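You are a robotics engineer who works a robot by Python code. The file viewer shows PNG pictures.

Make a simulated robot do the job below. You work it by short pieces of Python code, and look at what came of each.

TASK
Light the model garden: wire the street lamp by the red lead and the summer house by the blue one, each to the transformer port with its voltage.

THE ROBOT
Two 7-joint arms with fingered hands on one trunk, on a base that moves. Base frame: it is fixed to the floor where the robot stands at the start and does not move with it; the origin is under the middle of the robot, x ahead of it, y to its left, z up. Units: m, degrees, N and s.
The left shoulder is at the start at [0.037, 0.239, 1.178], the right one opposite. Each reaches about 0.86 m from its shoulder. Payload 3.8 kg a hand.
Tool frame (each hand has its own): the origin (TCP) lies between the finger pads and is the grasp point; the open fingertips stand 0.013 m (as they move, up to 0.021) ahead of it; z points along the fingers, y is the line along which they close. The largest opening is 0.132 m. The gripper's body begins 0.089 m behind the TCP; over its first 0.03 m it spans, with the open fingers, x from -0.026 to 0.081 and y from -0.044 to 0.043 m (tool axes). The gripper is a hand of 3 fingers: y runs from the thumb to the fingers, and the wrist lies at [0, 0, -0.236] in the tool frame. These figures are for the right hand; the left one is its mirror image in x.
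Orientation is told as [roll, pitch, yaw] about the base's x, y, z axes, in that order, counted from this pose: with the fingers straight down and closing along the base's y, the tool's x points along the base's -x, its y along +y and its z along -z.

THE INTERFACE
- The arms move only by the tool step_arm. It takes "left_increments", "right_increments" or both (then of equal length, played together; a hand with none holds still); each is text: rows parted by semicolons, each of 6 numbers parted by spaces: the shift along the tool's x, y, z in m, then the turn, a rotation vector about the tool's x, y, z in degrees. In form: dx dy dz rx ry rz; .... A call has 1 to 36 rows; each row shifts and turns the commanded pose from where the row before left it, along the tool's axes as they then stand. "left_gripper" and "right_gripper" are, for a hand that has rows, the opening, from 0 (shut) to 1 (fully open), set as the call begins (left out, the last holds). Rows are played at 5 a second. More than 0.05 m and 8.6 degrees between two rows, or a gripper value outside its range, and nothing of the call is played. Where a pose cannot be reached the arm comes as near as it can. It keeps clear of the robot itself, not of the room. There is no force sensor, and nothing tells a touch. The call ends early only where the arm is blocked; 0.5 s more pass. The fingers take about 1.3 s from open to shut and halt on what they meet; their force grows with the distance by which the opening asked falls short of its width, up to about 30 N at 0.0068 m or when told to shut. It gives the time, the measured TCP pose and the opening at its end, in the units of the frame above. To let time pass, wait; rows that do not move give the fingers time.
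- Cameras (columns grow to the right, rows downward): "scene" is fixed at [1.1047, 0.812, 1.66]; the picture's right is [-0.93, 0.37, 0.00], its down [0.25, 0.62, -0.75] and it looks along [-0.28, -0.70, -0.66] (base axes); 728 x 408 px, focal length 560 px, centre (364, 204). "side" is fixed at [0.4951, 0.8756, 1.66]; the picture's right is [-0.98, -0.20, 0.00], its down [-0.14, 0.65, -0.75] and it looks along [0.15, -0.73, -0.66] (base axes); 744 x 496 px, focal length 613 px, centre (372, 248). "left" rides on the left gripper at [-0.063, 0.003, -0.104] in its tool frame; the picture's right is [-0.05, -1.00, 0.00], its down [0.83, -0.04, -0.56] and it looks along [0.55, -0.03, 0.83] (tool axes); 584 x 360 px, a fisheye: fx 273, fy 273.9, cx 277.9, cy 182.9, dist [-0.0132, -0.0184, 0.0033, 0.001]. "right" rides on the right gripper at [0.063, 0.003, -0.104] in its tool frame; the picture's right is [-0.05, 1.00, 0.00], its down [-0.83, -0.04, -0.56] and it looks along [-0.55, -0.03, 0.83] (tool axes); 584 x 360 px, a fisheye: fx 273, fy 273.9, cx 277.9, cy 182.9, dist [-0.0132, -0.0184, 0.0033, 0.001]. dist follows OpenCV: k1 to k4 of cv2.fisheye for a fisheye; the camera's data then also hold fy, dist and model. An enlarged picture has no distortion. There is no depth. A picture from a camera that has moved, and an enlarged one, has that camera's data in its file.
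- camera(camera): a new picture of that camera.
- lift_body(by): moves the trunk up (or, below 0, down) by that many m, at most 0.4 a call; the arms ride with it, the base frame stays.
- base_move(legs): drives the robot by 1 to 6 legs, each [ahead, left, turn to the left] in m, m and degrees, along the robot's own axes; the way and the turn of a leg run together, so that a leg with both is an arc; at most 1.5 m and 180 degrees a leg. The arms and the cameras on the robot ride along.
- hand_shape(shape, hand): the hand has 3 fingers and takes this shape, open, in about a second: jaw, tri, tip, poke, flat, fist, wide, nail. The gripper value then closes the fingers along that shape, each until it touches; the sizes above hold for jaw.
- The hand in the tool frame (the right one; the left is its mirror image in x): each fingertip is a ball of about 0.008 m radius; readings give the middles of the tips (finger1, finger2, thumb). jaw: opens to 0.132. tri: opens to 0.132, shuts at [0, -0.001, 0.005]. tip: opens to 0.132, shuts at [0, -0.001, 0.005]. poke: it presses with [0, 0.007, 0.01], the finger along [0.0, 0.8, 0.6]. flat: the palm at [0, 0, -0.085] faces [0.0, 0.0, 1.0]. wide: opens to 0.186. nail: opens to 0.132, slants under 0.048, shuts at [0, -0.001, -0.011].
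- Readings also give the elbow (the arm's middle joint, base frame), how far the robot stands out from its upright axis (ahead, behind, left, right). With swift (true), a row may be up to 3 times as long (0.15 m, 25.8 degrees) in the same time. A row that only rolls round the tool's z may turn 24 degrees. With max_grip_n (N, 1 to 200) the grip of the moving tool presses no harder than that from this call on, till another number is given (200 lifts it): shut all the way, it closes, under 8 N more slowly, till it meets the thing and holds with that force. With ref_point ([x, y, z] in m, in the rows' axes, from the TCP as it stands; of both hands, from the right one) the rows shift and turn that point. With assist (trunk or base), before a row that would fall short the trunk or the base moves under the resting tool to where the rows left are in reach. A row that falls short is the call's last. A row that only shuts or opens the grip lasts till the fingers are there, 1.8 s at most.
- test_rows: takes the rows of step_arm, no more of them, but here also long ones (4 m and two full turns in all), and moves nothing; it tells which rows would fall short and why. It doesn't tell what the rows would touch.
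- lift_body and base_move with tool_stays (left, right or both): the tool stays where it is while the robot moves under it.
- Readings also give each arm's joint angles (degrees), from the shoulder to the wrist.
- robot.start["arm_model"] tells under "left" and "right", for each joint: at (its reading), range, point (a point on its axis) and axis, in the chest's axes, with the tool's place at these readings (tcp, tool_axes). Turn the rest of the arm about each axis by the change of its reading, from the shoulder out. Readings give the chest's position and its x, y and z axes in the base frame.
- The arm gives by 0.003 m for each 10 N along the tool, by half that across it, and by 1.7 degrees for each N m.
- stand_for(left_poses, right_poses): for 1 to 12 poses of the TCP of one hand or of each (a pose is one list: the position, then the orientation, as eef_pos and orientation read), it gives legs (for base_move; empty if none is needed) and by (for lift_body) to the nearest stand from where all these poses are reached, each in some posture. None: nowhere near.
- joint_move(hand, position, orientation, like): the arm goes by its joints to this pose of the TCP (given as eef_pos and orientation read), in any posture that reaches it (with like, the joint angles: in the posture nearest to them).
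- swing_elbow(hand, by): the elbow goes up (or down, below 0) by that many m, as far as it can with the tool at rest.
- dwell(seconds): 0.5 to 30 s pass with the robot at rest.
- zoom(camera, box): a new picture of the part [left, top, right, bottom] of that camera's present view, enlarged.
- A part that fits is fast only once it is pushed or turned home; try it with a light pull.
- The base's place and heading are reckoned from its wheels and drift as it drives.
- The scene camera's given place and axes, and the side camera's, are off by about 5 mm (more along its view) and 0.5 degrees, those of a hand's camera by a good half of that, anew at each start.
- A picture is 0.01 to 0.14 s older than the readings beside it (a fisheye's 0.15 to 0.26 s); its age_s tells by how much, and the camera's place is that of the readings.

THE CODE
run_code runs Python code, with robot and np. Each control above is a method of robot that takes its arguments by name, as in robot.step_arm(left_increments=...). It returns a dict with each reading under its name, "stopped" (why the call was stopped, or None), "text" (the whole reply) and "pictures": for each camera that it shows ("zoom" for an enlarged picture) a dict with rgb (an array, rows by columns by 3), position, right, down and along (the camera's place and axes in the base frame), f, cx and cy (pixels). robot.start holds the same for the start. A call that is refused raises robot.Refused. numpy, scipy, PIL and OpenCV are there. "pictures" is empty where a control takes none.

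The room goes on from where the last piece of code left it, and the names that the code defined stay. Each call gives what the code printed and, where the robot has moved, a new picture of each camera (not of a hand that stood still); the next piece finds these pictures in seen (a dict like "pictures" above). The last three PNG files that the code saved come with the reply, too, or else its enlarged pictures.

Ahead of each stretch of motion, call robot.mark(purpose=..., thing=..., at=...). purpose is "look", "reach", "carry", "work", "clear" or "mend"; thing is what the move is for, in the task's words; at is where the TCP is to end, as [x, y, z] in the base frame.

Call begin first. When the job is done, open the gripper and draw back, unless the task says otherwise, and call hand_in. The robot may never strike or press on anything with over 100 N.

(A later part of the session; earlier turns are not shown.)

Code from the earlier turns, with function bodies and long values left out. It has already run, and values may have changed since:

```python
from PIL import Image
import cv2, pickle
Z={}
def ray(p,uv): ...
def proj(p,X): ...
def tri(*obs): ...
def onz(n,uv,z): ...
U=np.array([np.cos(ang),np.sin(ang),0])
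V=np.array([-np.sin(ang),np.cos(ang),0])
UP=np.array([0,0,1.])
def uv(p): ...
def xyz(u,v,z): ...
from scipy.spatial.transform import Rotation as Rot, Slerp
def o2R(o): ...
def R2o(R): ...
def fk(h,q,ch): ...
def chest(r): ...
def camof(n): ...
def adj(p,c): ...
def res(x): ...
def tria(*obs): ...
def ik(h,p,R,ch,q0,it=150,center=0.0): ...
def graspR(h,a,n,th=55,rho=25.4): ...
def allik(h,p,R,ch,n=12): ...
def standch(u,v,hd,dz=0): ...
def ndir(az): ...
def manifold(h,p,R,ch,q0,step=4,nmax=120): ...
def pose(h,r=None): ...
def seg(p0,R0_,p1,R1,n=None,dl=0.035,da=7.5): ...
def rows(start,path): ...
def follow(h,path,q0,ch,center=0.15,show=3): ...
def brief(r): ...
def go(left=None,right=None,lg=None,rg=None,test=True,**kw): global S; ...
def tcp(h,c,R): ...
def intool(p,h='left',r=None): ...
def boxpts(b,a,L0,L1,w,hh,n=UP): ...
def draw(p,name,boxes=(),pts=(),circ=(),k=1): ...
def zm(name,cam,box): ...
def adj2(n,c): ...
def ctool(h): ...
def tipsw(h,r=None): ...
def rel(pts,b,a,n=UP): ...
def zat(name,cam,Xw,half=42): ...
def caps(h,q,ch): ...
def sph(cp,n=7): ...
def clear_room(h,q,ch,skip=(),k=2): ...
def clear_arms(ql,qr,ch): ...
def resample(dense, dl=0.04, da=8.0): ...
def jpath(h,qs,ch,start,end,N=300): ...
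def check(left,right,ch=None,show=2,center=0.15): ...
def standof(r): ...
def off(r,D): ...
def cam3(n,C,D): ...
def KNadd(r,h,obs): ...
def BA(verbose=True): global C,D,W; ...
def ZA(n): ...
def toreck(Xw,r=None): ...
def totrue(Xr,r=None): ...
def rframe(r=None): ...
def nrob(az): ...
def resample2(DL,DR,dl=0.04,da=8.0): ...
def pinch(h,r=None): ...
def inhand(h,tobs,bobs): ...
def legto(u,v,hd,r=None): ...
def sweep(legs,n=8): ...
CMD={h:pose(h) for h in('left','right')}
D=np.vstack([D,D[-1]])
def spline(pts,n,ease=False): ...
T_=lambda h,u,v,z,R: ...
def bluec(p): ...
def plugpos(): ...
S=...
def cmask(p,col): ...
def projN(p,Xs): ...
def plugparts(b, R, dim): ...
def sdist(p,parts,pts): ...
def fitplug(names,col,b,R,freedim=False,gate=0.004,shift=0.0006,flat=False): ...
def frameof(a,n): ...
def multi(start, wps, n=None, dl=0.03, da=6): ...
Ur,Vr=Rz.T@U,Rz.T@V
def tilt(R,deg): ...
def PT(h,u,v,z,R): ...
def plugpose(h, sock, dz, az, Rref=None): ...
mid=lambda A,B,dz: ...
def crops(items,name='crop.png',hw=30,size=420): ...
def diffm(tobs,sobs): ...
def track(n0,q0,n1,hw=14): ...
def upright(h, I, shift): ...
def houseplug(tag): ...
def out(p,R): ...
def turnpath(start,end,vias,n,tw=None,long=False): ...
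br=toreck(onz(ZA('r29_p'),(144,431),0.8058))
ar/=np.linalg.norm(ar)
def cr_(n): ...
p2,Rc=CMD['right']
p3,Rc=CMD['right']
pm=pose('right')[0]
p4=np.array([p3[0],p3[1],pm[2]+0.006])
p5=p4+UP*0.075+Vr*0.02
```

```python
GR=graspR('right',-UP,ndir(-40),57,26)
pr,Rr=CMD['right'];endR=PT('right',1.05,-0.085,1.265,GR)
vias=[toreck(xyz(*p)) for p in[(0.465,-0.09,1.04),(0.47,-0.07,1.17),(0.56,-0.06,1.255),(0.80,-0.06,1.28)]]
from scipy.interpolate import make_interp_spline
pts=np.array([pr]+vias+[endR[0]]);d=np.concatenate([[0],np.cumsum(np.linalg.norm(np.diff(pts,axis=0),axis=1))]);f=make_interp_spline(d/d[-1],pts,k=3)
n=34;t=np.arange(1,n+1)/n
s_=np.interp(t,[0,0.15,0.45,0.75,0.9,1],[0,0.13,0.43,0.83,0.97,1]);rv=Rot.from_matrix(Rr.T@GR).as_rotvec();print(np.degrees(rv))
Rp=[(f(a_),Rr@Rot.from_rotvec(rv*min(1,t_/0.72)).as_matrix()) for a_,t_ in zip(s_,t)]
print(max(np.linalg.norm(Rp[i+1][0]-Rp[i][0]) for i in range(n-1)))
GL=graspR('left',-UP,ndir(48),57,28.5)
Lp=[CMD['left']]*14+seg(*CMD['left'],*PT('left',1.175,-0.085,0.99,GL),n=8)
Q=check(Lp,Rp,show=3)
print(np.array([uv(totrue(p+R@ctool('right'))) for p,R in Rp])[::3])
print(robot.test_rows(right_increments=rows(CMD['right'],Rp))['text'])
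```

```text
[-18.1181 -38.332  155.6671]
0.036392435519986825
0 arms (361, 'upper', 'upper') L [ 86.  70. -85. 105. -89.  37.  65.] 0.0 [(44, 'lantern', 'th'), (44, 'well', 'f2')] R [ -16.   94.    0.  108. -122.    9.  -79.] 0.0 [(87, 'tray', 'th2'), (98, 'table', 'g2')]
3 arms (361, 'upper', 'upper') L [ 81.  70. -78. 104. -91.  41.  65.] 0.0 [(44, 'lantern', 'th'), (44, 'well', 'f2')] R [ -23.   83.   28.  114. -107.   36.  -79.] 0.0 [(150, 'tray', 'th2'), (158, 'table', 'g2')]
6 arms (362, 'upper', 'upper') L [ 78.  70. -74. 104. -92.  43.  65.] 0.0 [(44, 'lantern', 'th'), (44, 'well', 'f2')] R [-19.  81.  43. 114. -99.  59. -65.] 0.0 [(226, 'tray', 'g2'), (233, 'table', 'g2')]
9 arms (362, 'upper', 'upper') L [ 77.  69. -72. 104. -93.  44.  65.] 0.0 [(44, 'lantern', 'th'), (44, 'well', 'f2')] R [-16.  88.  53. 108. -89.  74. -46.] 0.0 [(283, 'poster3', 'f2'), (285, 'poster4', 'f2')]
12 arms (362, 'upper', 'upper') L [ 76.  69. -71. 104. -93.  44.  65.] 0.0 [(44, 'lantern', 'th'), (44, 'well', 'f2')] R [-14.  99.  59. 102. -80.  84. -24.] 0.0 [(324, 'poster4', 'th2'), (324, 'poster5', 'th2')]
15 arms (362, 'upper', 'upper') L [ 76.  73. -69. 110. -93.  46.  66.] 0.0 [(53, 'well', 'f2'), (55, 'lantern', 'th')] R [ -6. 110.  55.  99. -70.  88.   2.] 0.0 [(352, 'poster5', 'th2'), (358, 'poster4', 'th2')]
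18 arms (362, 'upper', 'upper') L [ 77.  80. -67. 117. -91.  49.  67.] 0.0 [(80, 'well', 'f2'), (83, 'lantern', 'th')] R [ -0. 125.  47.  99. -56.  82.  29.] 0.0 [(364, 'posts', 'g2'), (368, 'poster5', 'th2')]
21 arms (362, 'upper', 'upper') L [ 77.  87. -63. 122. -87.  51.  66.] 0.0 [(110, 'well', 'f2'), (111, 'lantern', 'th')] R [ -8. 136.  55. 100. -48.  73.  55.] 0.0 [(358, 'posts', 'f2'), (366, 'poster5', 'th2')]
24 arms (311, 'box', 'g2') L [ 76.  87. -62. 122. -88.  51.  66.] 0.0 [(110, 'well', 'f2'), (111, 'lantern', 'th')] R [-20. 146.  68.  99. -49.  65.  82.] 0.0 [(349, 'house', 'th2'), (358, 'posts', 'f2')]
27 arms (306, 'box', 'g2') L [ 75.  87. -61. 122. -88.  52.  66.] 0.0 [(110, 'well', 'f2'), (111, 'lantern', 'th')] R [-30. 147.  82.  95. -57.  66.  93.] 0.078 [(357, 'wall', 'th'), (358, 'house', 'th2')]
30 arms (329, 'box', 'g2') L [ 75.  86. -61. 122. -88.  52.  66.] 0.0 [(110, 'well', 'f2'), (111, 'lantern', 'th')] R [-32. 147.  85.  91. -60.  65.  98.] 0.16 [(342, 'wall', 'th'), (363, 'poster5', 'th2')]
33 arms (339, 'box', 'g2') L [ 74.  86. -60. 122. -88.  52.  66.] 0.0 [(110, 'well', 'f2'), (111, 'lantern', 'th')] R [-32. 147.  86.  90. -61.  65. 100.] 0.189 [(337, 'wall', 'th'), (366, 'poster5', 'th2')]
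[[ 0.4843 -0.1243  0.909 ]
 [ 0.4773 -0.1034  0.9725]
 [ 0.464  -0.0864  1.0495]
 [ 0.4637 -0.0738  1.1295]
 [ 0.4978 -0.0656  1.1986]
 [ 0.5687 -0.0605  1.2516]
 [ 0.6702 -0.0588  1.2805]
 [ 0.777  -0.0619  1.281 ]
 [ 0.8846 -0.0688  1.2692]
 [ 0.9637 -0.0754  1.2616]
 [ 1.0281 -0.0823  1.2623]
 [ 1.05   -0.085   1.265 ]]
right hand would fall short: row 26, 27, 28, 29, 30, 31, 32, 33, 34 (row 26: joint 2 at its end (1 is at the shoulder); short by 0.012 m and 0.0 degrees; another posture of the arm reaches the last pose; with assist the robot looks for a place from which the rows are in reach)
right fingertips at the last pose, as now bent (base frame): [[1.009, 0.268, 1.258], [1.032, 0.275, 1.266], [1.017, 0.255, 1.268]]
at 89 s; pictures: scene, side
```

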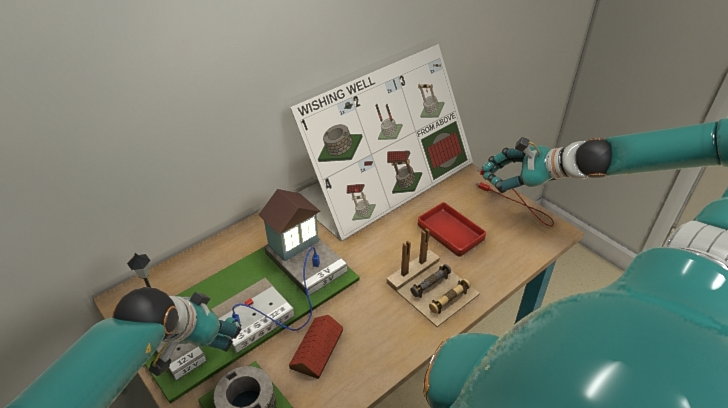

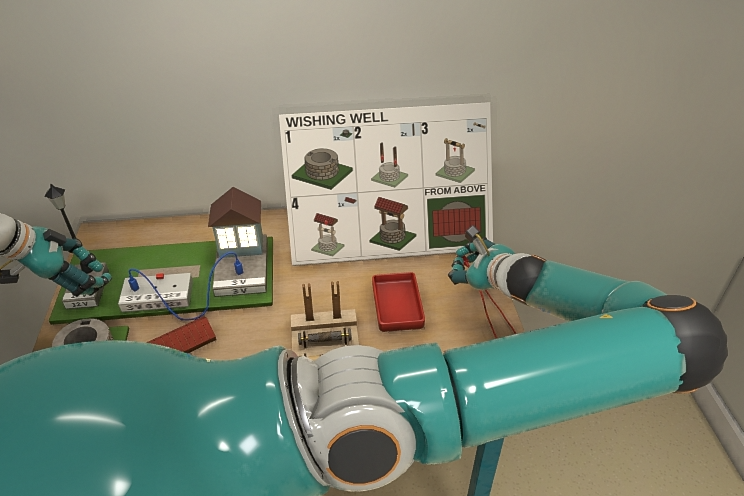

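```python
def carrypath(vias,pit,yaw,n=34,az=-40):
    pts=np.array([pr]+[toreck(xyz(*p)) for p in vias]+[endR[0]]);d=np.concatenate([[0],np.cumsum(np.linalg.norm(np.diff(pts,axis=0),axis=1))]);f=make_interp_spline(d/d[-1],pts,k=3)
    t=np.arange(1,n+1)/n;s_=np.interp(t,[0,0.15,0.45,0.75,0.9,1],[0,0.11,0.41,0.83,0.97,1])
    sl=np.cross(UP,ar);Rfull=Rot.from_rotvec(sl*np.pi/2).as_matrix()@Rr
    yv=Rot.from_matrix(GR@Rfull.T).as_rotvec()
    return [(f(a_),Rot.from_rotvec(yv*np.interp(t_,*yaw)).as_matrix()@Rot.from_rotvec(sl*np.pi/2*np.interp(t_,*pit)).as_matrix()@Rr) for a_,t_ in zip(s_,t)],np.degrees(yv)
cands={'A':([(0.475,-0.13,1.04),(0.485,-0.12,1.17),(0.57,-0.10,1.26),(0.80,-0.07,1.28)],([0,0.4,1],[0,1,1]),([0,0.25,0.85,1],[0,0,1,1])),
'B':([(0.475,-0.13,1.04),(0.485,-0.12,1.17),(0.57,-0.10,1.26),(0.80,-0.07,1.28)],([0,0.5,1],[0,1,1]),([0,0.1,0.8,1],[0,0,1,1])),
'C':([(0.48,-0.16,1.04),(0.49,-0.17,1.17),(0.57,-0.14,1.26),(0.80,-0.08,1.28)],([0,0.5,1],[0,1,1]),([0,0.1,0.8,1],[0,0,1,1]))}
PA={}
for k,c_ in cands.items():
    Rp,yv=carrypath(*c_);PA[k]=Rp
    print(k,yv,max(np.degrees(Rot.from_matrix(a_[1].T@b_[1]).magnitude()) for a_,b_ in zip([CMD['right']]+Rp,Rp)))
    follow('right',Rp,S['right_joint angles'],chest(S),show=4)
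    print(robot.test_rows(right_increments=rows(CMD['right'],Rp))['text'][:260])
```

```text
A [   0.       -0.     -153.4881] 10.016973913346298
   0 [  23.  107.  -46.  107. -107.    3.  -90.] 0.0 37 [0.2994 0.405  1.2414]
   4 [  49.  102.  -42.   97.  -78.   59. -115.] 0.0 45 [0.3136 0.3786 1.2376]
   8 [  99.   86.  -75.   67.  -79.  104. -119.] 0.0 11 [0.3949 0.2988 1.2684]
   12 [ 117.   55. -117.    6.  -55.  115. -119.] 0.1171 0 [0.5617 0.2423 1.2952]
   16 [ 130.   62. -119.   22.  -33.  115.  -66.] 0.1204 0 [0.5269 0.2753 1.3554]
   20 [131.  80. -90.  74. -34. 101.   1.] 0.0 14 [0.4348 0.3132 1.3543]
   24 [126.  75. -73. 100. -52.  77.  57.] 0.0 38 [0.462  0.2965 1.3524]
   28 [132.  57. -73. 102. -74.  77. 107.] 0.0 38 [0.5598 0.2872 1.3821]
   32 [132.  47. -72.  94. -76.  78. 108.] 0.0 37 [0.614  0.2894 1.3854]
   33 [133.  46. -72.  93. -76.  78. 108.] 0.0 37 [0.6211 0.2907 1.3861]
right hand would fall short: row 12, 13, 14, 15, 16, 17, 18, 19, 20 (row 12: joint 3, 6 at its end (1 is at the shoulder); short by 0.012 m and 5.0 degrees; another posture of the arm reaches the last pose; with assist the robot looks for a place from which th
B [   0.       -0.     -153.4881] 8.341985198512136
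   0 [  10.  106.  -32.  106. -117.    3.  -81.] 0.0 38 [0.2957 0.4091 1.2344]
   4 [ 39. 107. -37. 104. -86.  48. -97.] 0.0 40 [0.3075 0.3968 1.2544]
   8 [ 83.  93. -55.  83. -85.  97. -79.] 0.0 18 [0.3575 0.3269 1.2514]
   12 [ 124.   77. -102.   46.  -61.  115.  -69.] 0.0 0 [0.4469 0.2915 1.3302]
   16 [ 133.   76. -111.   44.  -31.  115.  -33.] 0.0198 0 [0.4525 0.3041 1.3564]
   20 [127.  87. -80.  85. -42.  93.  24.] 0.0 22 [0.4029 0.3269 1.3394]
   24 [126.  75. -70. 106. -62.  77.  78.] 0.0 38 [0.4608 0.2981 1.354 ]
   28 [131.  57. -72. 102. -75.  77. 107.] 0.0 38 [0.5609 0.2848 1.3789]
   32 [132.  47. -72.  94. -76.  78. 108.] 0.0 37 [0.6141 0.2892 1.3852]
   33 [133.  46. -72.  93. -76.  78. 108.] 0.0 37 [0.6212 0.2906 1.386 ]
right hand would fall short: row 15, 16 (row 15: joint 3, 6 at its end (1 is at the shoulder); short by 0.008 m and 3.0 degrees; another posture of the arm reaches the last pose; with assist the robot looks for a place from which the rows are in reach)
right f
C [   0.       -0.     -153.4881] 8.341985198512136
   0 [  13.  105.  -35.  106. -116.    3.  -82.] 0.0 38 [0.2962 0.4073 1.2326]
   4 [ 47. 102. -42. 102. -89.  51. -97.] 0.0 42 [0.3121 0.381  1.2377]
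   8 [ 93.  86. -66.  72. -86.  95. -82.] 0.0 20 [0.3904 0.2986 1.2565]
   12 [ 118.   56. -100.    7.  -67.  115.  -87.] 0.0329 0 [0.5565 0.2479 1.3092]
   16 [ 125.   60. -107.   11.  -36.  115.  -44.] 0.0923 0 [0.539  0.2639 1.3391]
   20 [128.  84. -83.  81. -42.  93.  21.] 0.0 22 [0.4147 0.3202 1.3436]
   24 [126.  75. -71. 105. -61.  77.  77.] 0.0 38 [0.4606 0.2984 1.3541]
   28 [131.  57. -72. 103. -74.  77. 107.] 0.0 38 [0.5597 0.2849 1.3788]
   32 [132.  47. -72.  94. -76.  78. 108.] 0.0 37 [0.6139 0.2892 1.3852]
   33 [133.  46. -72.  93. -76.  78. 108.] 0.0 37 [0.6212 0.2906 1.386 ]
right hand would fall short: row 13, 14, 15 (row 13: joint 6 at its end (1 is at the shoulder); short by 0.015 m and 5.0 degrees; another posture of the arm reaches the last pose; with assist the robot looks for a place from which the rows are in reach)
right
at 89 s; pictures: scene, side
```

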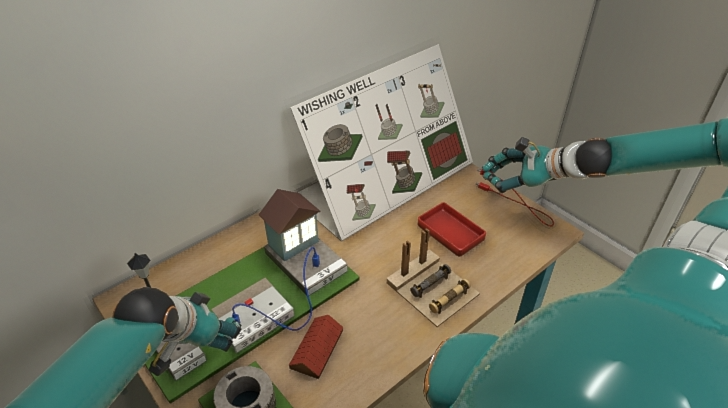

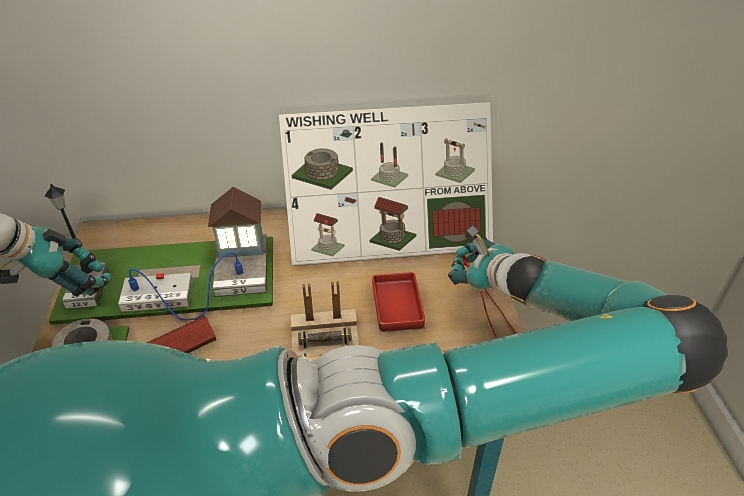

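```python
cands={'D':([(0.475,-0.12,1.04),(0.485,-0.10,1.17),(0.57,-0.08,1.26),(0.80,-0.065,1.28)],([0,0.2,0.5,0.8,1],[0,0.38,0.7,1,1]),([0,0.1,0.8,1],[0,0,1,1])),
'E':([(0.475,-0.12,1.04),(0.485,-0.10,1.17),(0.57,-0.08,1.26),(0.80,-0.065,1.28)],([0,0.2,0.5,0.85,1],[0,0.35,0.6,1,1]),([0,0.1,0.8,1],[0,0,1,1]))}
for k,c_ in cands.items():
    Rp,yv=carrypath(*c_);PA[k]=Rp
    print(k,max(np.degrees(Rot.from_matrix(a_[1].T@b_[1]).magnitude()) for a_,b_ in zip([CMD['right']]+Rp,Rp)))
    follow('right',Rp,S['right_joint angles'],chest(S),show=4)
    print(robot.test_rows(right_increments=rows(CMD['right'],Rp))['text'][:260])
```

```text
D 8.17672945500197
   0 [   6.  105.  -28.  106. -118.    3.  -80.] 0.0 38 [0.2944 0.4109 1.2325]
   4 [ 32. 109. -32. 106. -85.  44. -96.] 0.0 38 [0.3066 0.4047 1.2644]
   8 [ 68.  98. -40.  94. -88.  91. -74.] 0.0 24 [0.331  0.3568 1.2475]
   12 [118.  92. -83.  78. -78. 109. -53.] 0.0 6 [0.3795 0.3312 1.312 ]
   16 [138.  82. -99.  70. -59. 115. -20.] 0.0 0 [0.4233 0.3297 1.3661]
   20 [136.  79. -87.  83. -49. 103.  28.] 0.0 12 [0.4385 0.3225 1.3705]
   24 [130.  71. -74. 101. -59.  82.  77.] 0.0 33 [0.481  0.2981 1.3681]
   28 [131.  56. -72. 102. -74.  77. 107.] 0.0 38 [0.5617 0.2851 1.3794]
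   32 [132.  47. -72.  94. -76.  78. 108.] 0.0 37 [0.6143 0.2892 1.3852]
   33 [133.  46. -72.  93. -76.  78. 108.] 0.0 37 [0.6211 0.2906 1.3861]
every row is in reach
right fingertips at the last pose, as now bent (base frame): [[1.009, 0.268, 1.258], [1.033, 0.276, 1.266], [1.017, 0.256, 1.267]]
E 7.938933663020007
   0 [   3.  105.  -24.  106. -119.    3.  -80.] 0.0 38 [0.2928 0.4126 1.2294]
   4 [ 25. 111. -27. 107. -86.  39. -95.] 0.0 36 [0.3074 0.4091 1.2724]
   8 [ 59. 100. -31.  98. -90.  87. -72.] 0.0 28 [0.323  0.3675 1.2459]
   12 [112.  94. -75.  85. -83. 108. -49.] 0.0 7 [0.3691 0.3369 1.3033]
   16 [140.  82. -99.  76. -65. 114. -17.] 0.0 1 [0.425  0.3326 1.3713]
   20 [140.  75. -92.  82. -51. 106.  28.] 0.0 9 [0.4592 0.3223 1.3861]
   24 [133.  67. -78.  96. -57.  87.  75.] 0.0 28 [0.5025 0.2993 1.3813]
   28 [131.  57. -73. 102. -74.  77. 107.] 0.0 38 [0.5609 0.2867 1.3816]
   32 [132.  47. -72.  94. -76.  78. 108.] 0.0 37 [0.6142 0.2893 1.3854]
   33 [133.  46. -72.  93. -76.  78. 108.] 0.0 37 [0.6211 0.2907 1.3861]
every row is in reach
right fingertips at the last pose, as now bent (base frame): [[1.009, 0.268, 1.257], [1.032, 0.275, 1.265], [1.017, 0.255, 1.267]]
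at 89 s; pictures: scene, side
```

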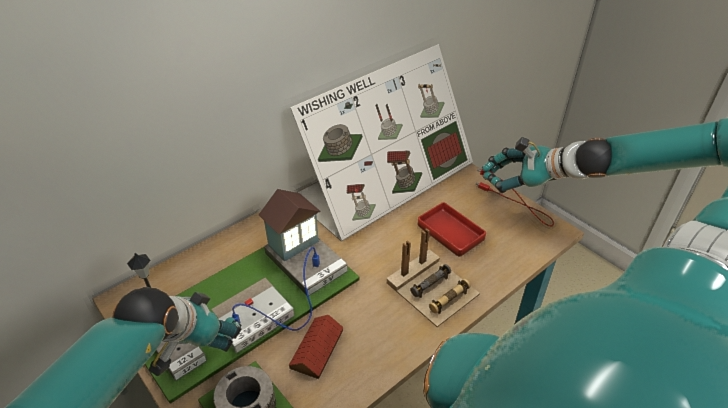

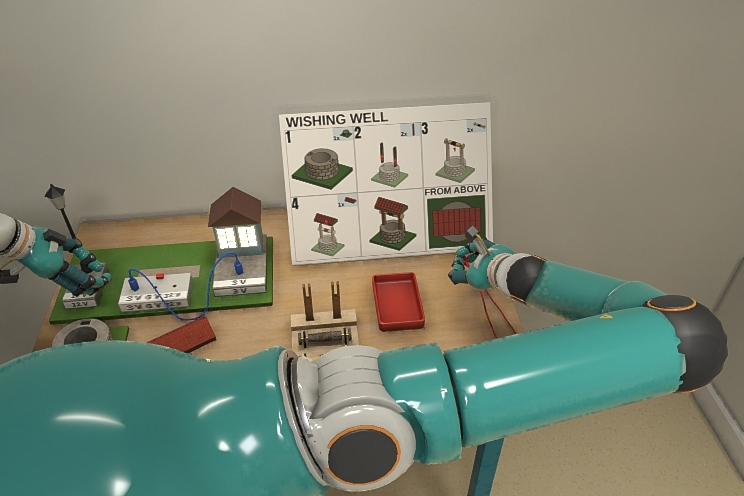

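```python
rp=[(256,220),(400,288),(530,355),(610,380),(660,381),(686,360),(678,326),(640,297),(530,251),(400,195),(316,152)]
print('red cord',np.linalg.norm(np.diff([onz(ZA('c_red'),q,0.803) for q in rp],axis=0),axis=1).sum())
endR=PT('right',1.05,-0.085,1.275,GR)
Rp,yv=carrypath([(0.475,-0.12,1.04),(0.485,-0.10,1.17),(0.57,-0.07,1.275),(0.80,-0.05,1.315)],([0,0.2,0.5,0.85,1],[0,0.35,0.6,1,1]),([0,0.1,0.8,1],[0,0,1,1]))
t=robot.test_rows(right_increments=rows(CMD['right'],Rp))['text'];print(t[:200])
print([np.round(uv(totrue(p)),3) for p,R in Rp[14:19]])
if 'every row is in reach' in t:
    go(right=Rp[:17])
    S35=S;zm('r35_p','right',[215,105,355,245])
```

```text
red cord 0.35501796634908855
every row is in reach
right fingertips at the last pose, as now bent (base frame): [[1.009, 0.268, 1.267], [1.032, 0.275, 1.275], [1.017, 0.255, 1.277]]
[array([ 0.529, -0.081,  1.241]), array([ 0.554, -0.074,  1.263]), array([ 0.584, -0.067,  1.284]), array([ 0.617, -0.061,  1.299]), array([ 0.652, -0.056,  1.309])]
right err mm [-0.4956 -0.558   1.9309] deg [-0.0491  0.1241 -0.2156]
stopped: None t 94.2 base [0.7913, 0.6671, -68.7] chest [0.79, 0.6723, 1.1699]
left [1.1295, 0.2231, 0.9106] [-14.8, 31.9, 30.1] w 0.0146 [[-0.0124, 0.0156, 0.0053], [0.0109, 0.0161, 0.006], [0.0003, -0.0162, 0.0042]] q [88.4, 70.3, -88.2, 104.4, -87.3, 35.7, 64.9] elb [1.3245, 0.5905, 1.2012]
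right [0.5778, 0.1274, 1.2855] [1.4, 2.8, 60.4] w 0.0013 [[0.0113, 0.0035, 0.0041], [-0.0111, 0.0132, 0.006], [0.0007, -0.0089, 0.0037]] q [145.2, 82.1, -104.0, 75.2, -63.7, 115.4, -17.7] elb [0.4241, 0.3427, 1.3814]
at 94 s; pictures: scene, right, side, r35_p.png
```

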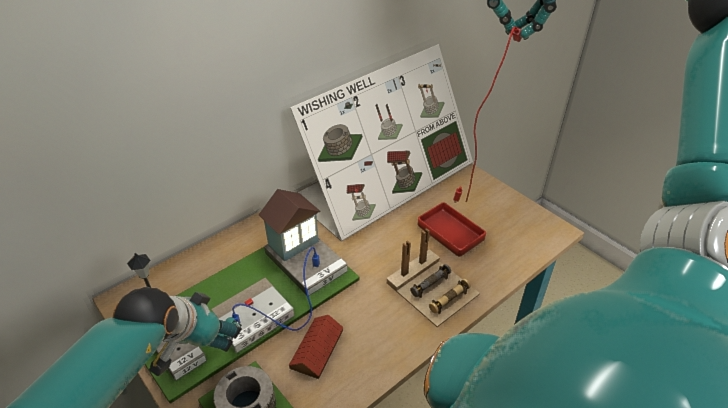

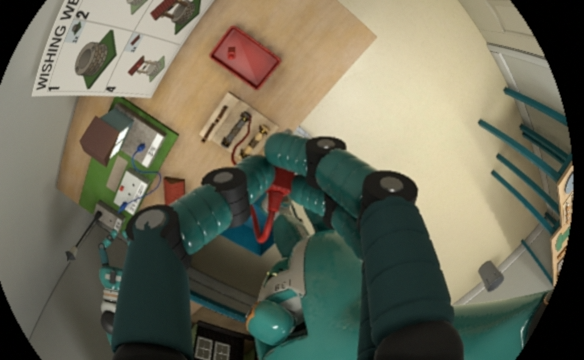

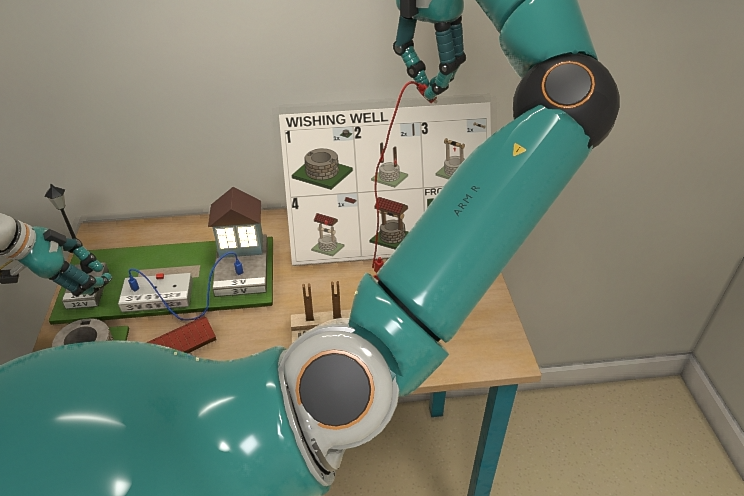

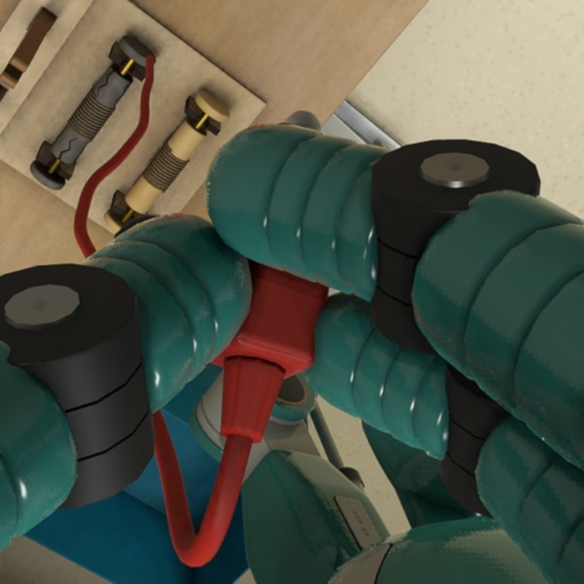

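```python
zm('c36_a','scene',[380,120,560,260]);zm('s36_a','side',[310,200,460,320]);zm('r36_a','right',[180,20,300,190])
```

```text
at 98 s; pictures: c36_a.png, s36_a.png, r36_a.png
```

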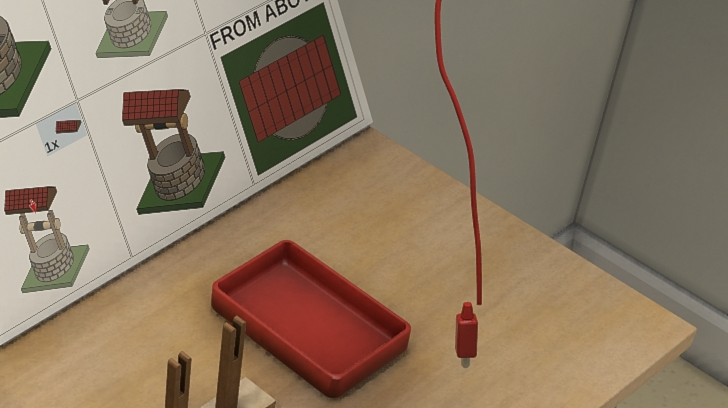

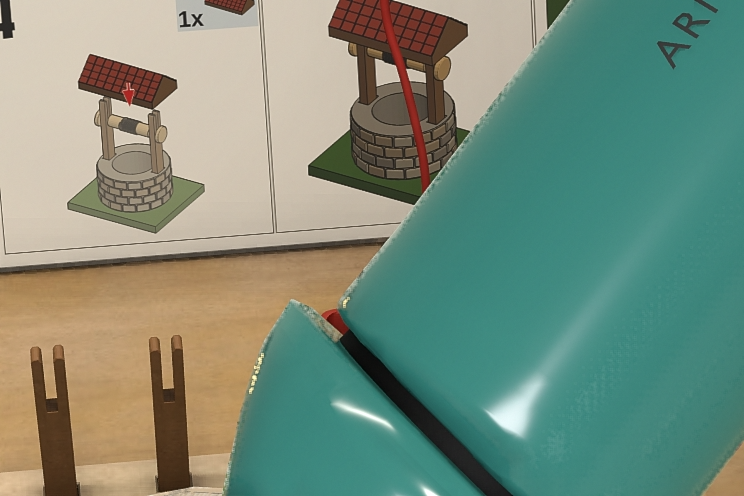

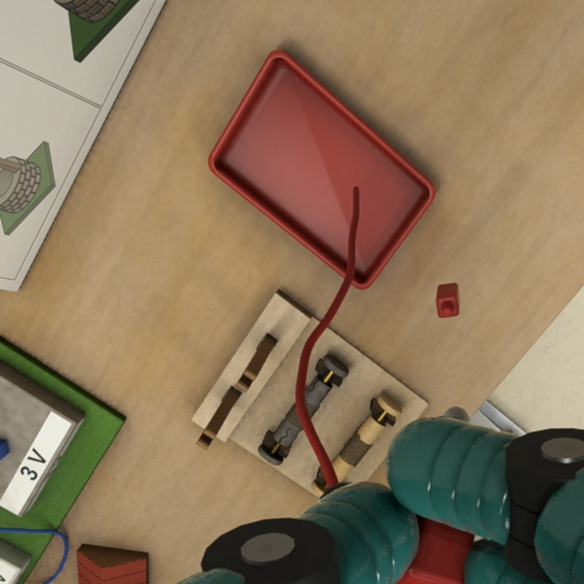

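```python
rest=[CMD['right']]+Rp[17:]
Pp=np.array([p for p,_ in rest]);d=np.concatenate([[0],np.cumsum(np.linalg.norm(np.diff(Pp,axis=0),axis=1))])
vel=np.convolve(np.ones(14),np.ones(5));s_=np.cumsum(vel)/vel.sum()*d[-1]
fp=make_interp_spline(d,Pp,k=2);sl_=Slerp(np.arange(len(rest)),Rot.from_matrix([R for _,R in rest]))
Rq=[(fp(min(x,d[-1])),sl_(min(len(rest)-1,(i+1)*0.93)).as_matrix()) for i,x in enumerate(s_)]
Rq[-1]=rest[-1]
Lp=seg(*CMD['left'],*PT('left',1.195,-0.08,0.99,GL),n=8)
Q=check(Lp,Rq,show=4)
go(right=Rq,left=Lp,lg=0.22)
S37=S
zm('r37_p','right',[215,105,355,245])
```

```text
0 arms (350, 'upper', 'upper') L [ 86.  73. -84. 107. -89.  38.  65.] 0.0 [(47, 'well', 'f2'), (49, 'lantern', 'th')] R [ 145.   82. -104.   74.  -61.  115.  -12.] 0.004 [(347, 'wall', 'cam'), (359, 'poster5', 'th2')]
4 arms (350, 'upper', 'upper') L [ 81.  83. -74. 117. -88.  45.  64.] 0.0 [(80, 'well', 'f2'), (86, 'lantern', 'th')] R [142.  80. -92.  78. -51. 112.  26.] 0.0 [(363, 'wall', 'th'), (386, 'poster5', 'th2')]
8 arms (351, 'upper', 'upper') L [ 78.  91. -67. 123. -84.  49.  61.] 0.0 [(111, 'well', 'f2'), (118, 'lantern', 'th')] R [137.  76. -77.  94. -54.  95.  71.] 0.0 [(376, 'wall', 'th'), (389, 'poster5', 'th2')]
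12 arms (280, 'box', 'g2') L [ 75.  90. -63. 122. -84.  50.  62.] 0.0 [(111, 'well', 'f2'), (118, 'lantern', 'th')] R [133.  62. -71. 102. -69.  81. 103.] 0.0 [(355, 'lantern', 'g2'), (370, 'house', 'th2')]
16 arms (201, 'box', 'g2') L [ 73.  90. -61. 122. -84.  50.  62.] 0.0 [(111, 'well', 'f2'), (118, 'lantern', 'th')] R [134.  47. -72.  92. -75.  79. 107.] 0.0 [(291, 'lantern', 'th2'), (345, 'lpost', 'th2')]
17 arms (196, 'box', 'g2') L [ 73.  90. -61. 122. -85.  51.  62.] 0.0 [(111, 'well', 'f2'), (118, 'lantern', 'th')] R [134.  46. -72.  91. -75.  79. 107.] 0.0 [(287, 'lantern', 'th2'), (341, 'lpost', 'th2')]
left err mm [ 0.2342 -0.557   1.0084] deg [ 0.1826 -0.1255  0.0634]
right err mm [ 0.8693 -0.0196  0.4631] deg [-0.1796  0.2116  0.2175]
stopped: None t 105.3 base [0.7914, 0.6671, -68.7] chest [0.7898, 0.6744, 1.1723]
left [1.1659, 0.3193, 0.9922] [-17.1, 28.4, 28.0] w 0.0304 [[-0.0121, 0.022, 0.0057], [0.0117, 0.0231, 0.0051], [-0.0006, -0.0235, 0.0037]] q [92.1, 91.1, -84.6, 122.4, -82.2, 43.3, 61.1] elb [1.3417, 0.6994, 1.257]
right [1.0179, 0.2646, 1.2766] [-16.1, -29.1, -0.7] w 0.0028 [[0.0123, 0.0043, 0.0028], [-0.0111, 0.0132, 0.006], [0.0004, -0.0087, 0.0033]] q [149.0, 47.1, -96.4, 91.2, -59.5, 63.2, 100.2] elb [0.6094, 0.3446, 1.4495]
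at 105 s; pictures: scene, right, left, side, r37_p.png
```

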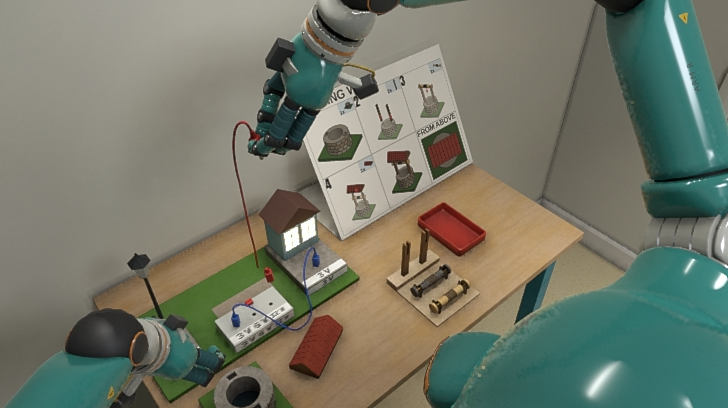

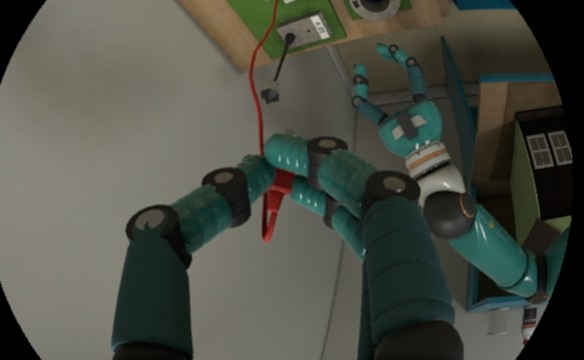

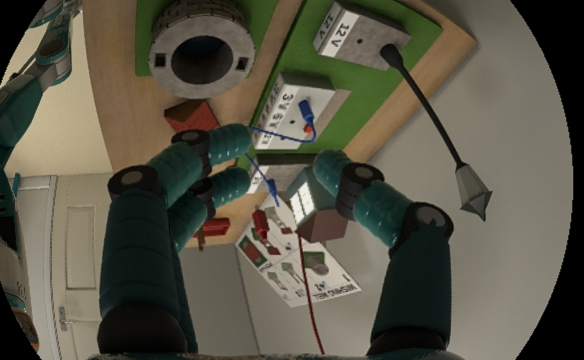

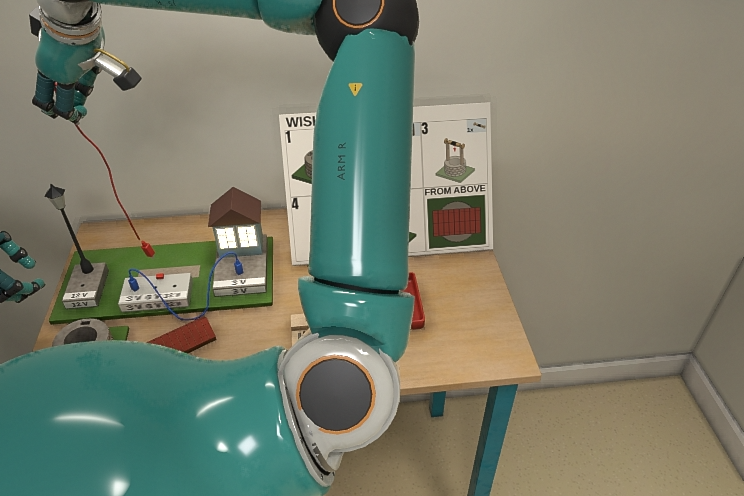

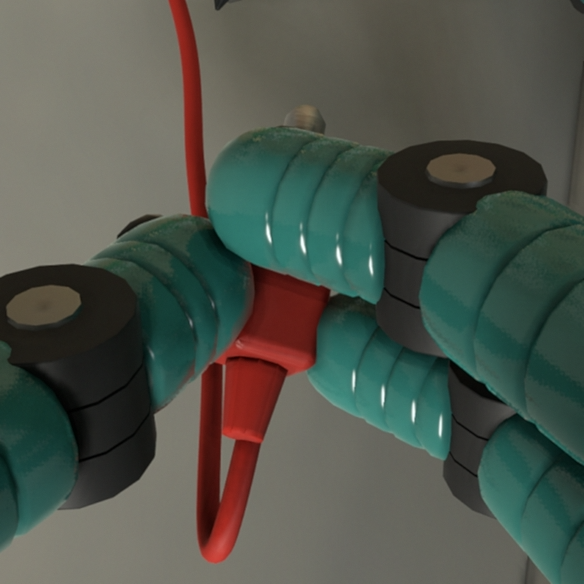

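```python
go(right=[CMD['right']]*2,rg=0.0,max_grip_n=14)
def redc(p):
    m=cv2.morphologyEx(cmask(p,'red').astype(np.uint8),cv2.MORPH_OPEN,np.ones((21,21),np.uint8))
    n,lab,st,ce=cv2.connectedComponentsWithStats(m);return [tuple(np.round(c_,1)) for c_,s_ in zip(ce[1:],st[1:]) if s_[4]>500]
def look():
    a_=robot.zoom(camera='side',box=[60,190,184,272])['pictures']['zoom'];return redc(a_)
print(look())
for dt in(2.0,0.5):
    S=robot.dwell(seconds=dt);print(S['time_s'],look())
zm('r38_p','right',[215,105,355,245]);zm('s38_p','side',[60,190,184,272]);zm('c38_p','scene',[180,245,301,313])
```

```text
right err mm [ 0.3693 -0.1196  0.4631] deg [-0.1796  0.2116  0.2175]
stopped: None t 109.2 base [0.7914, 0.6671, -68.7] chest [0.7896, 0.6745, 1.1723]
left [1.1658, 0.3193, 0.9923] [-17.1, 28.4, 28.0] w 0.0304 [[-0.0121, 0.022, 0.0057], [0.0117, 0.0231, 0.0051], [-0.0006, -0.0235, 0.0037]] q [92.1, 91.1, -84.6, 122.4, -82.2, 43.3, 61.1] elb [1.3417, 0.6994, 1.257]
right [1.0174, 0.2645, 1.2766] [-16.1, -29.1, -0.7] w 0.0021 [[0.0117, 0.0033, 0.0029], [-0.0111, 0.0132, 0.006], [0.0006, -0.0084, 0.0036]] q [149.0, 47.1, -96.4, 91.3, -59.5, 63.2, 100.2] elb [0.6083, 0.3458, 1.4487]
[]
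111.6 [(np.float64(301.0), np.float64(450.6))]
112.1 []
at 113 s; pictures: scene, side, r38_p.png, s38_p.png, c38_p.png
```

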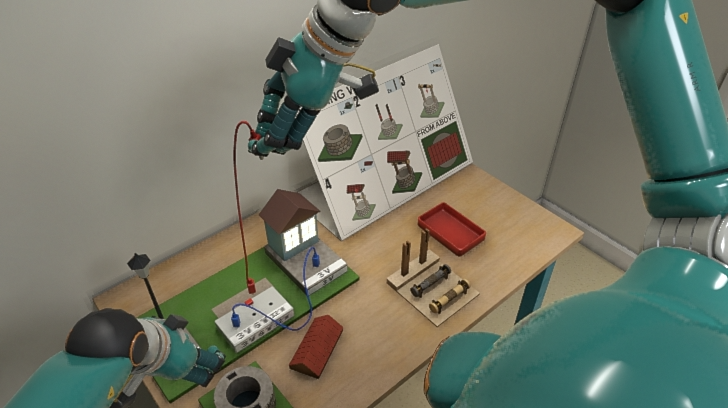

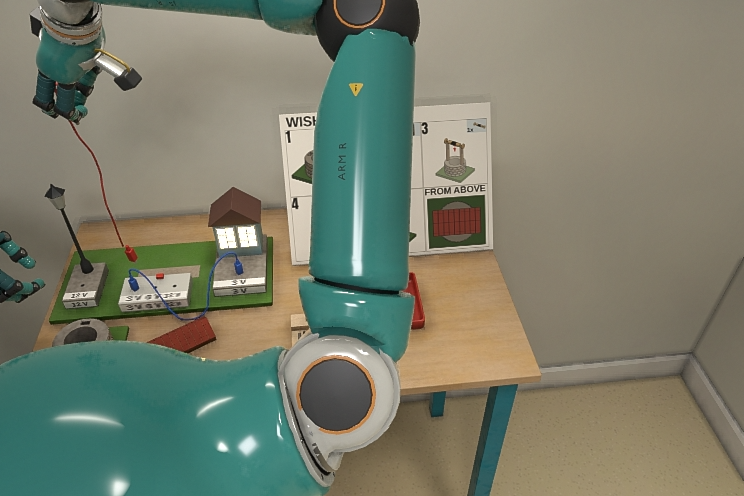

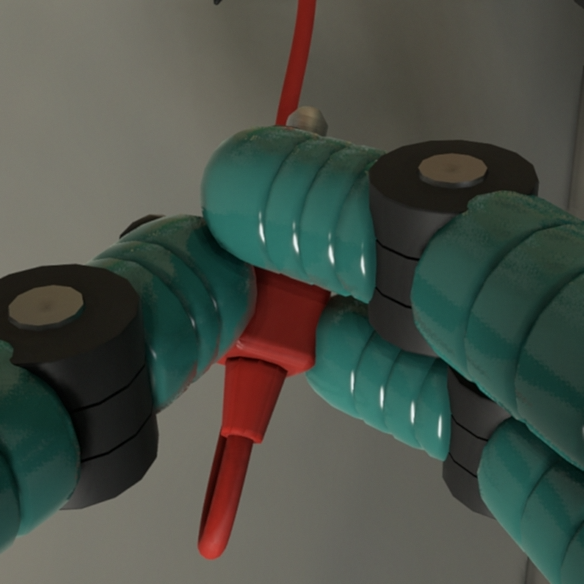

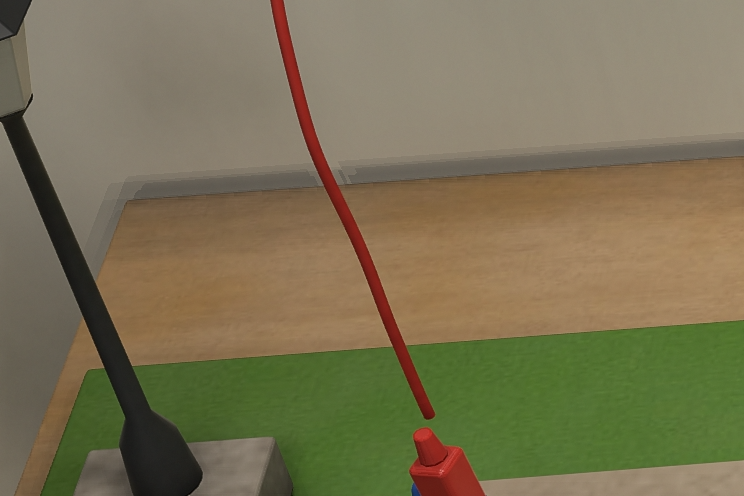

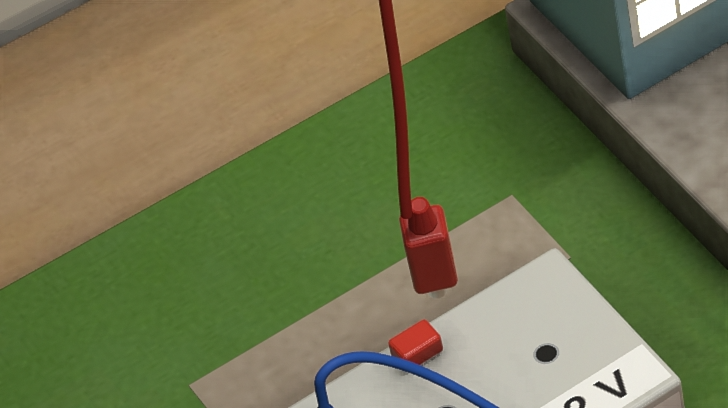

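```python
def look():
    a_=robot.zoom(camera='side',box=[60,215,184,297])['pictures']['zoom'];return redc(a_)
for dt in(5.0,0.5):
    S=robot.dwell(seconds=dt);print(S['time_s'],look())
zm('s39_p','side',[60,215,184,297]);zm('c39_p','scene',[180,255,301,323]);zm('l39_p','left',[240,190,320,270])
```

```text
121.0 [(np.float64(365.8), np.float64(345.0)), (np.float64(598.1), np.float64(370.0))]
121.5 [(np.float64(365.8), np.float64(345.0)), (np.float64(598.1), np.float64(370.0))]
at 121 s; pictures: scene, side, s39_p.png, c39_p.png, l39_p.png
```

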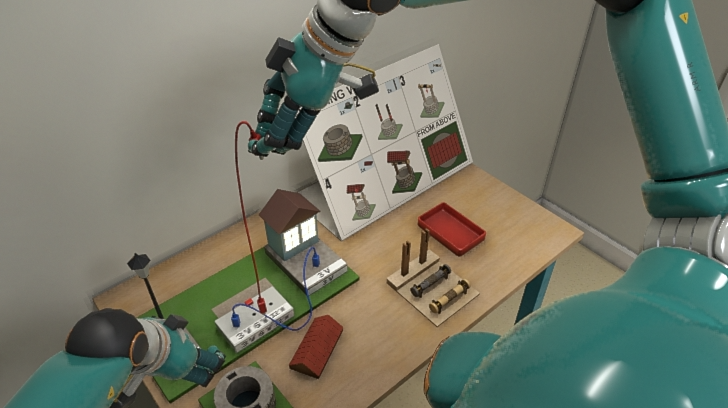

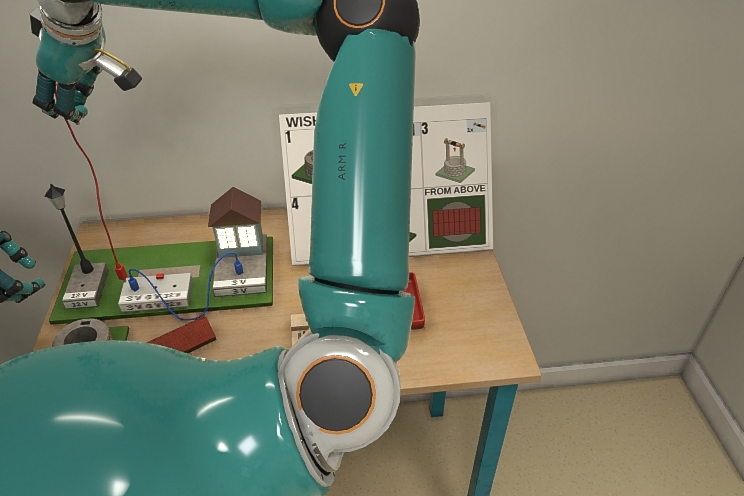

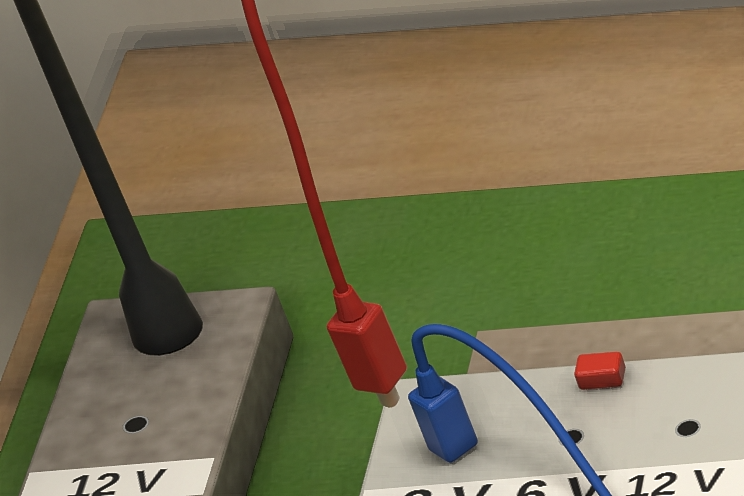

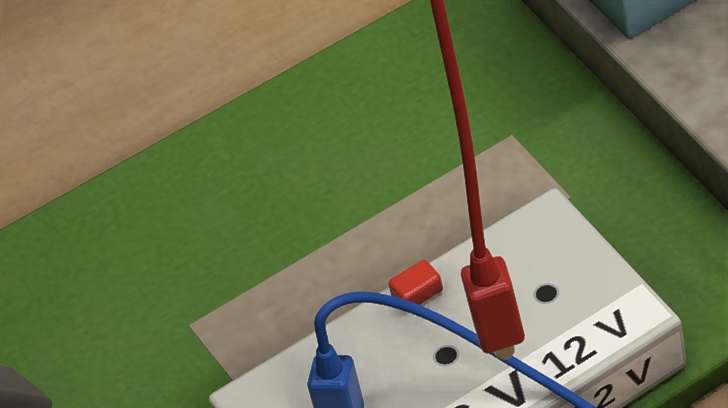

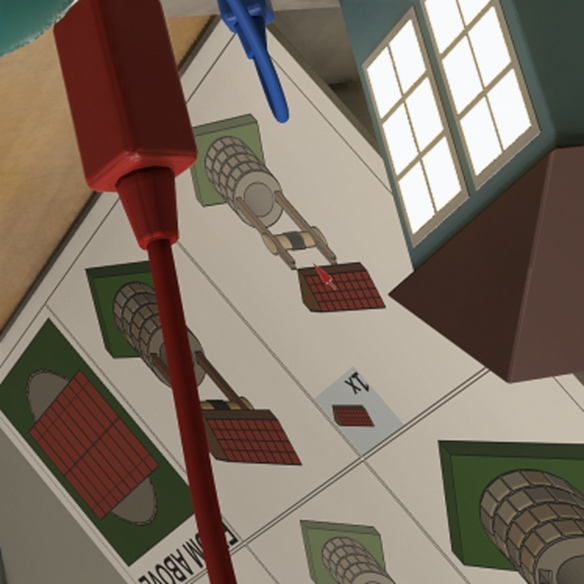

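```python
zm('l39_p','left',[222,158,292,228])
t,e=tria(('s39_p',(391,399)),('c39_p',(504,351)));b,e2=tria(('s39_p',(344,291)),('c39_p',(480,254)));print(uv(t),uv(b),e,e2)
best=None
for az in(15,45,75):
    bb,RR,dd=fitplug(['s39_p','c39_p','l39_p'],'red',b,frameof(t-b,ndir(az)))
    print(az,uv(bb),'a',uv(RR[:,0]),'n',uv(RR[:,2]),np.degrees(np.arctan2(RR[:,2]@U,RR[:,2]@V)))
```

```text
[ 1.0762 -0.1079  0.9322] [ 1.0775 -0.1075  0.9745] [0.1, 0.1] [0.2, 0.2]
rms mm 0.14124911535936366 n [128, 145, 125] shifts [ 0.311   0.0346  0.16   -0.0207  0.2269 -0.0907] 
15 [ 1.0779 -0.1069  0.9751] a [-0.0377  0.0014 -0.9993] n [ 0.3342  0.9425 -0.0113] 19.52233128042924
rms mm 0.14124911149687067 n [128, 145, 125] shifts [ 0.311   0.0346  0.16   -0.0207  0.2269 -0.0907] 
45 [ 1.0779 -0.1069  0.9751] a [-0.0377  0.0014 -0.9993] n [ 0.3342  0.9425 -0.0113] 19.522330360548523
rms mm 0.1412491185586162 n [128, 145, 125] shifts [ 0.311   0.0346  0.16   -0.0207  0.2269 -0.0907] 
75 [ 1.0779 -0.1069  0.9751] a [-0.0377  0.0014 -0.9993] n [ 0.9418 -0.3343 -0.036 ] 109.54572426231589
at 121 s; pictures: l39_p.png, fit.png
```

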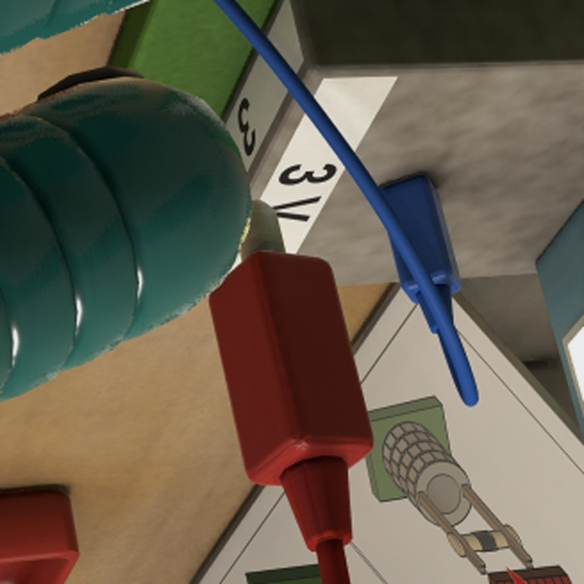

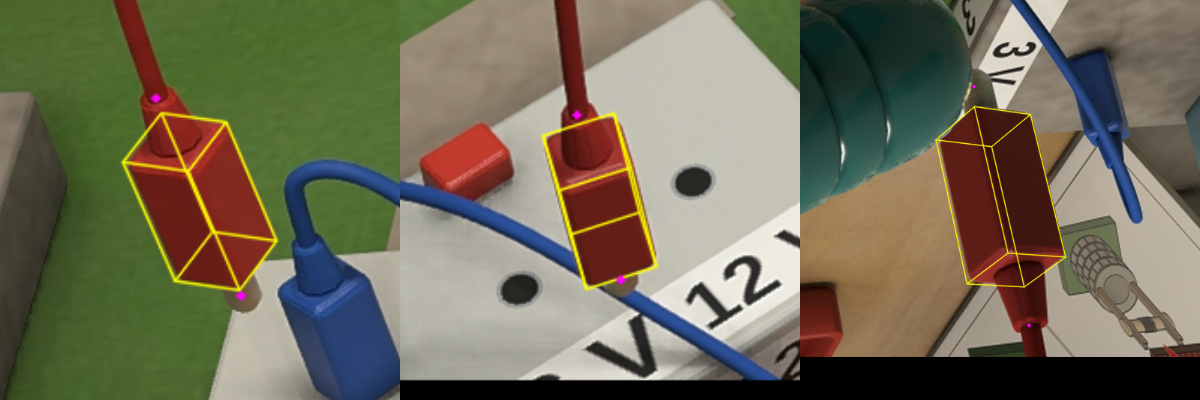

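```python
bb,RR,dd=fitplug(['s39_p','c39_p','l39_p'],'red',b,frameof(t-b,ndir(20)))
Rz,_=off(S,D);ah,nh=Rz.T@RR[:,0],Rz.T@RR[:,2];bh=toreck(bb)
G=graspR('left',ah,nh,57,28.5);cg=bh+ah*0.0138+nh*0.0008
pg=tcp('left',cg,G);pm=pg+nh*0.042-ah*0.012+np.cross(nh,ah)*0.0
Lp=seg(*CMD['left'],pm,G,n=5)+seg(pm,G,pg+nh*0.008,G,n=2)+[(pg,G)]*2
Q=check(Lp,None,show=2)
for p,R in Lp:
    tp=np.array([p+R@np.array(t_) for t_ in S['left_fingertips']]);print(np.round(np.linalg.norm((tp-bh)[:,:2],axis=1)*1000),end=' ')
robot.mark(purpose="reach",thing="red lead's second plug",at=list(map(float,pg)))
go(left=Lp)
print(rel(tipsw('left'),bh,ah,nh))
S40=S
zm('s40_p','side',[60,215,184,297]);zm('c40_p','scene',[180,255,301,323]);zm('l40_p','left',[215,105,355,245])
```

```text
rms mm 0.14124911466830187 n [128, 145, 125] shifts [ 0.311   0.0346  0.16   -0.0207  0.2269 -0.0907] 
0 arms (182, 'box', 'g2') L [ 90.  89. -81. 126. -93.  44.  78.] 0.0 [(107, 'well', 'f2'), (122, 'lantern', 'th')]
2 arms (151, 'fore', 'g') L [  85.   81.  -74.  133. -111.   55.  109.] 0.0 [(100, 'well', 'f2'), (136, 'lantern', 'th')]
4 arms (124, 'fore', 'f') L [  80.   68.  -66.  135. -122.   72.  131.] 0.0 [(93, 'well', 'f2'), (130, 'roof', 'f2')]
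6 arms (113, 'fore', 'f2') L [  78.   62.  -64.  128. -123.   73.  126.] 0.0 [(82, 'well', 'f2'), (115, 'roof', 'f2')]
8 arms (108, 'fore', 'g2') L [  77.   61.  -63.  126. -123.   73.  125.] 0.0 [(83, 'well', 'f2'), (115, 'roof', 'f2')]
[116.  96. 112.] [98. 78. 94.] [82. 64. 76.] [71. 55. 60.] [66. 53. 46.] [49. 39. 32.] [33. 28. 24.] [26. 25. 23.] [26. 25. 23.] left err mm [-0.3117 -0.8148 -0.5535] deg [-0.0673  0.1668  0.0844]
stopped: None t 123.6 base [0.7914, 0.6672, -68.7] chest [0.7921, 0.6722, 1.1717]
left [1.0598, 0.2582, 0.9618] [-15.5, 30.4, 57.5] w 0.0305 [[-0.0121, 0.022, 0.0057], [0.0117, 0.0231, 0.0051], [-0.0006, -0.0235, 0.0037]] q [96.0, 65.5, -84.4, 126.9, -121.0, 60.7, 133.8] elb [1.3054, 0.5581, 1.2306]
right [1.0176, 0.265, 1.277] [-16.1, -29.4, -0.7] w 0.002 [[0.0123, 0.0029, 0.0039], [-0.0111, 0.0132, 0.006], [0.0006, -0.0084, 0.0036]] q [151.2, 47.3, -97.8, 91.4, -58.2, 62.8, 99.8] elb [0.6084, 0.3477, 1.4483]
[[ 29.4501  11.4893  21.9118]
 [ 17.7847  23.7543   5.1339]
 [ 10.5115 -23.1016  -3.6088]]
at 124 s; pictures: scene, left, side, s40_p.png, c40_p.png, l40_p.png
```

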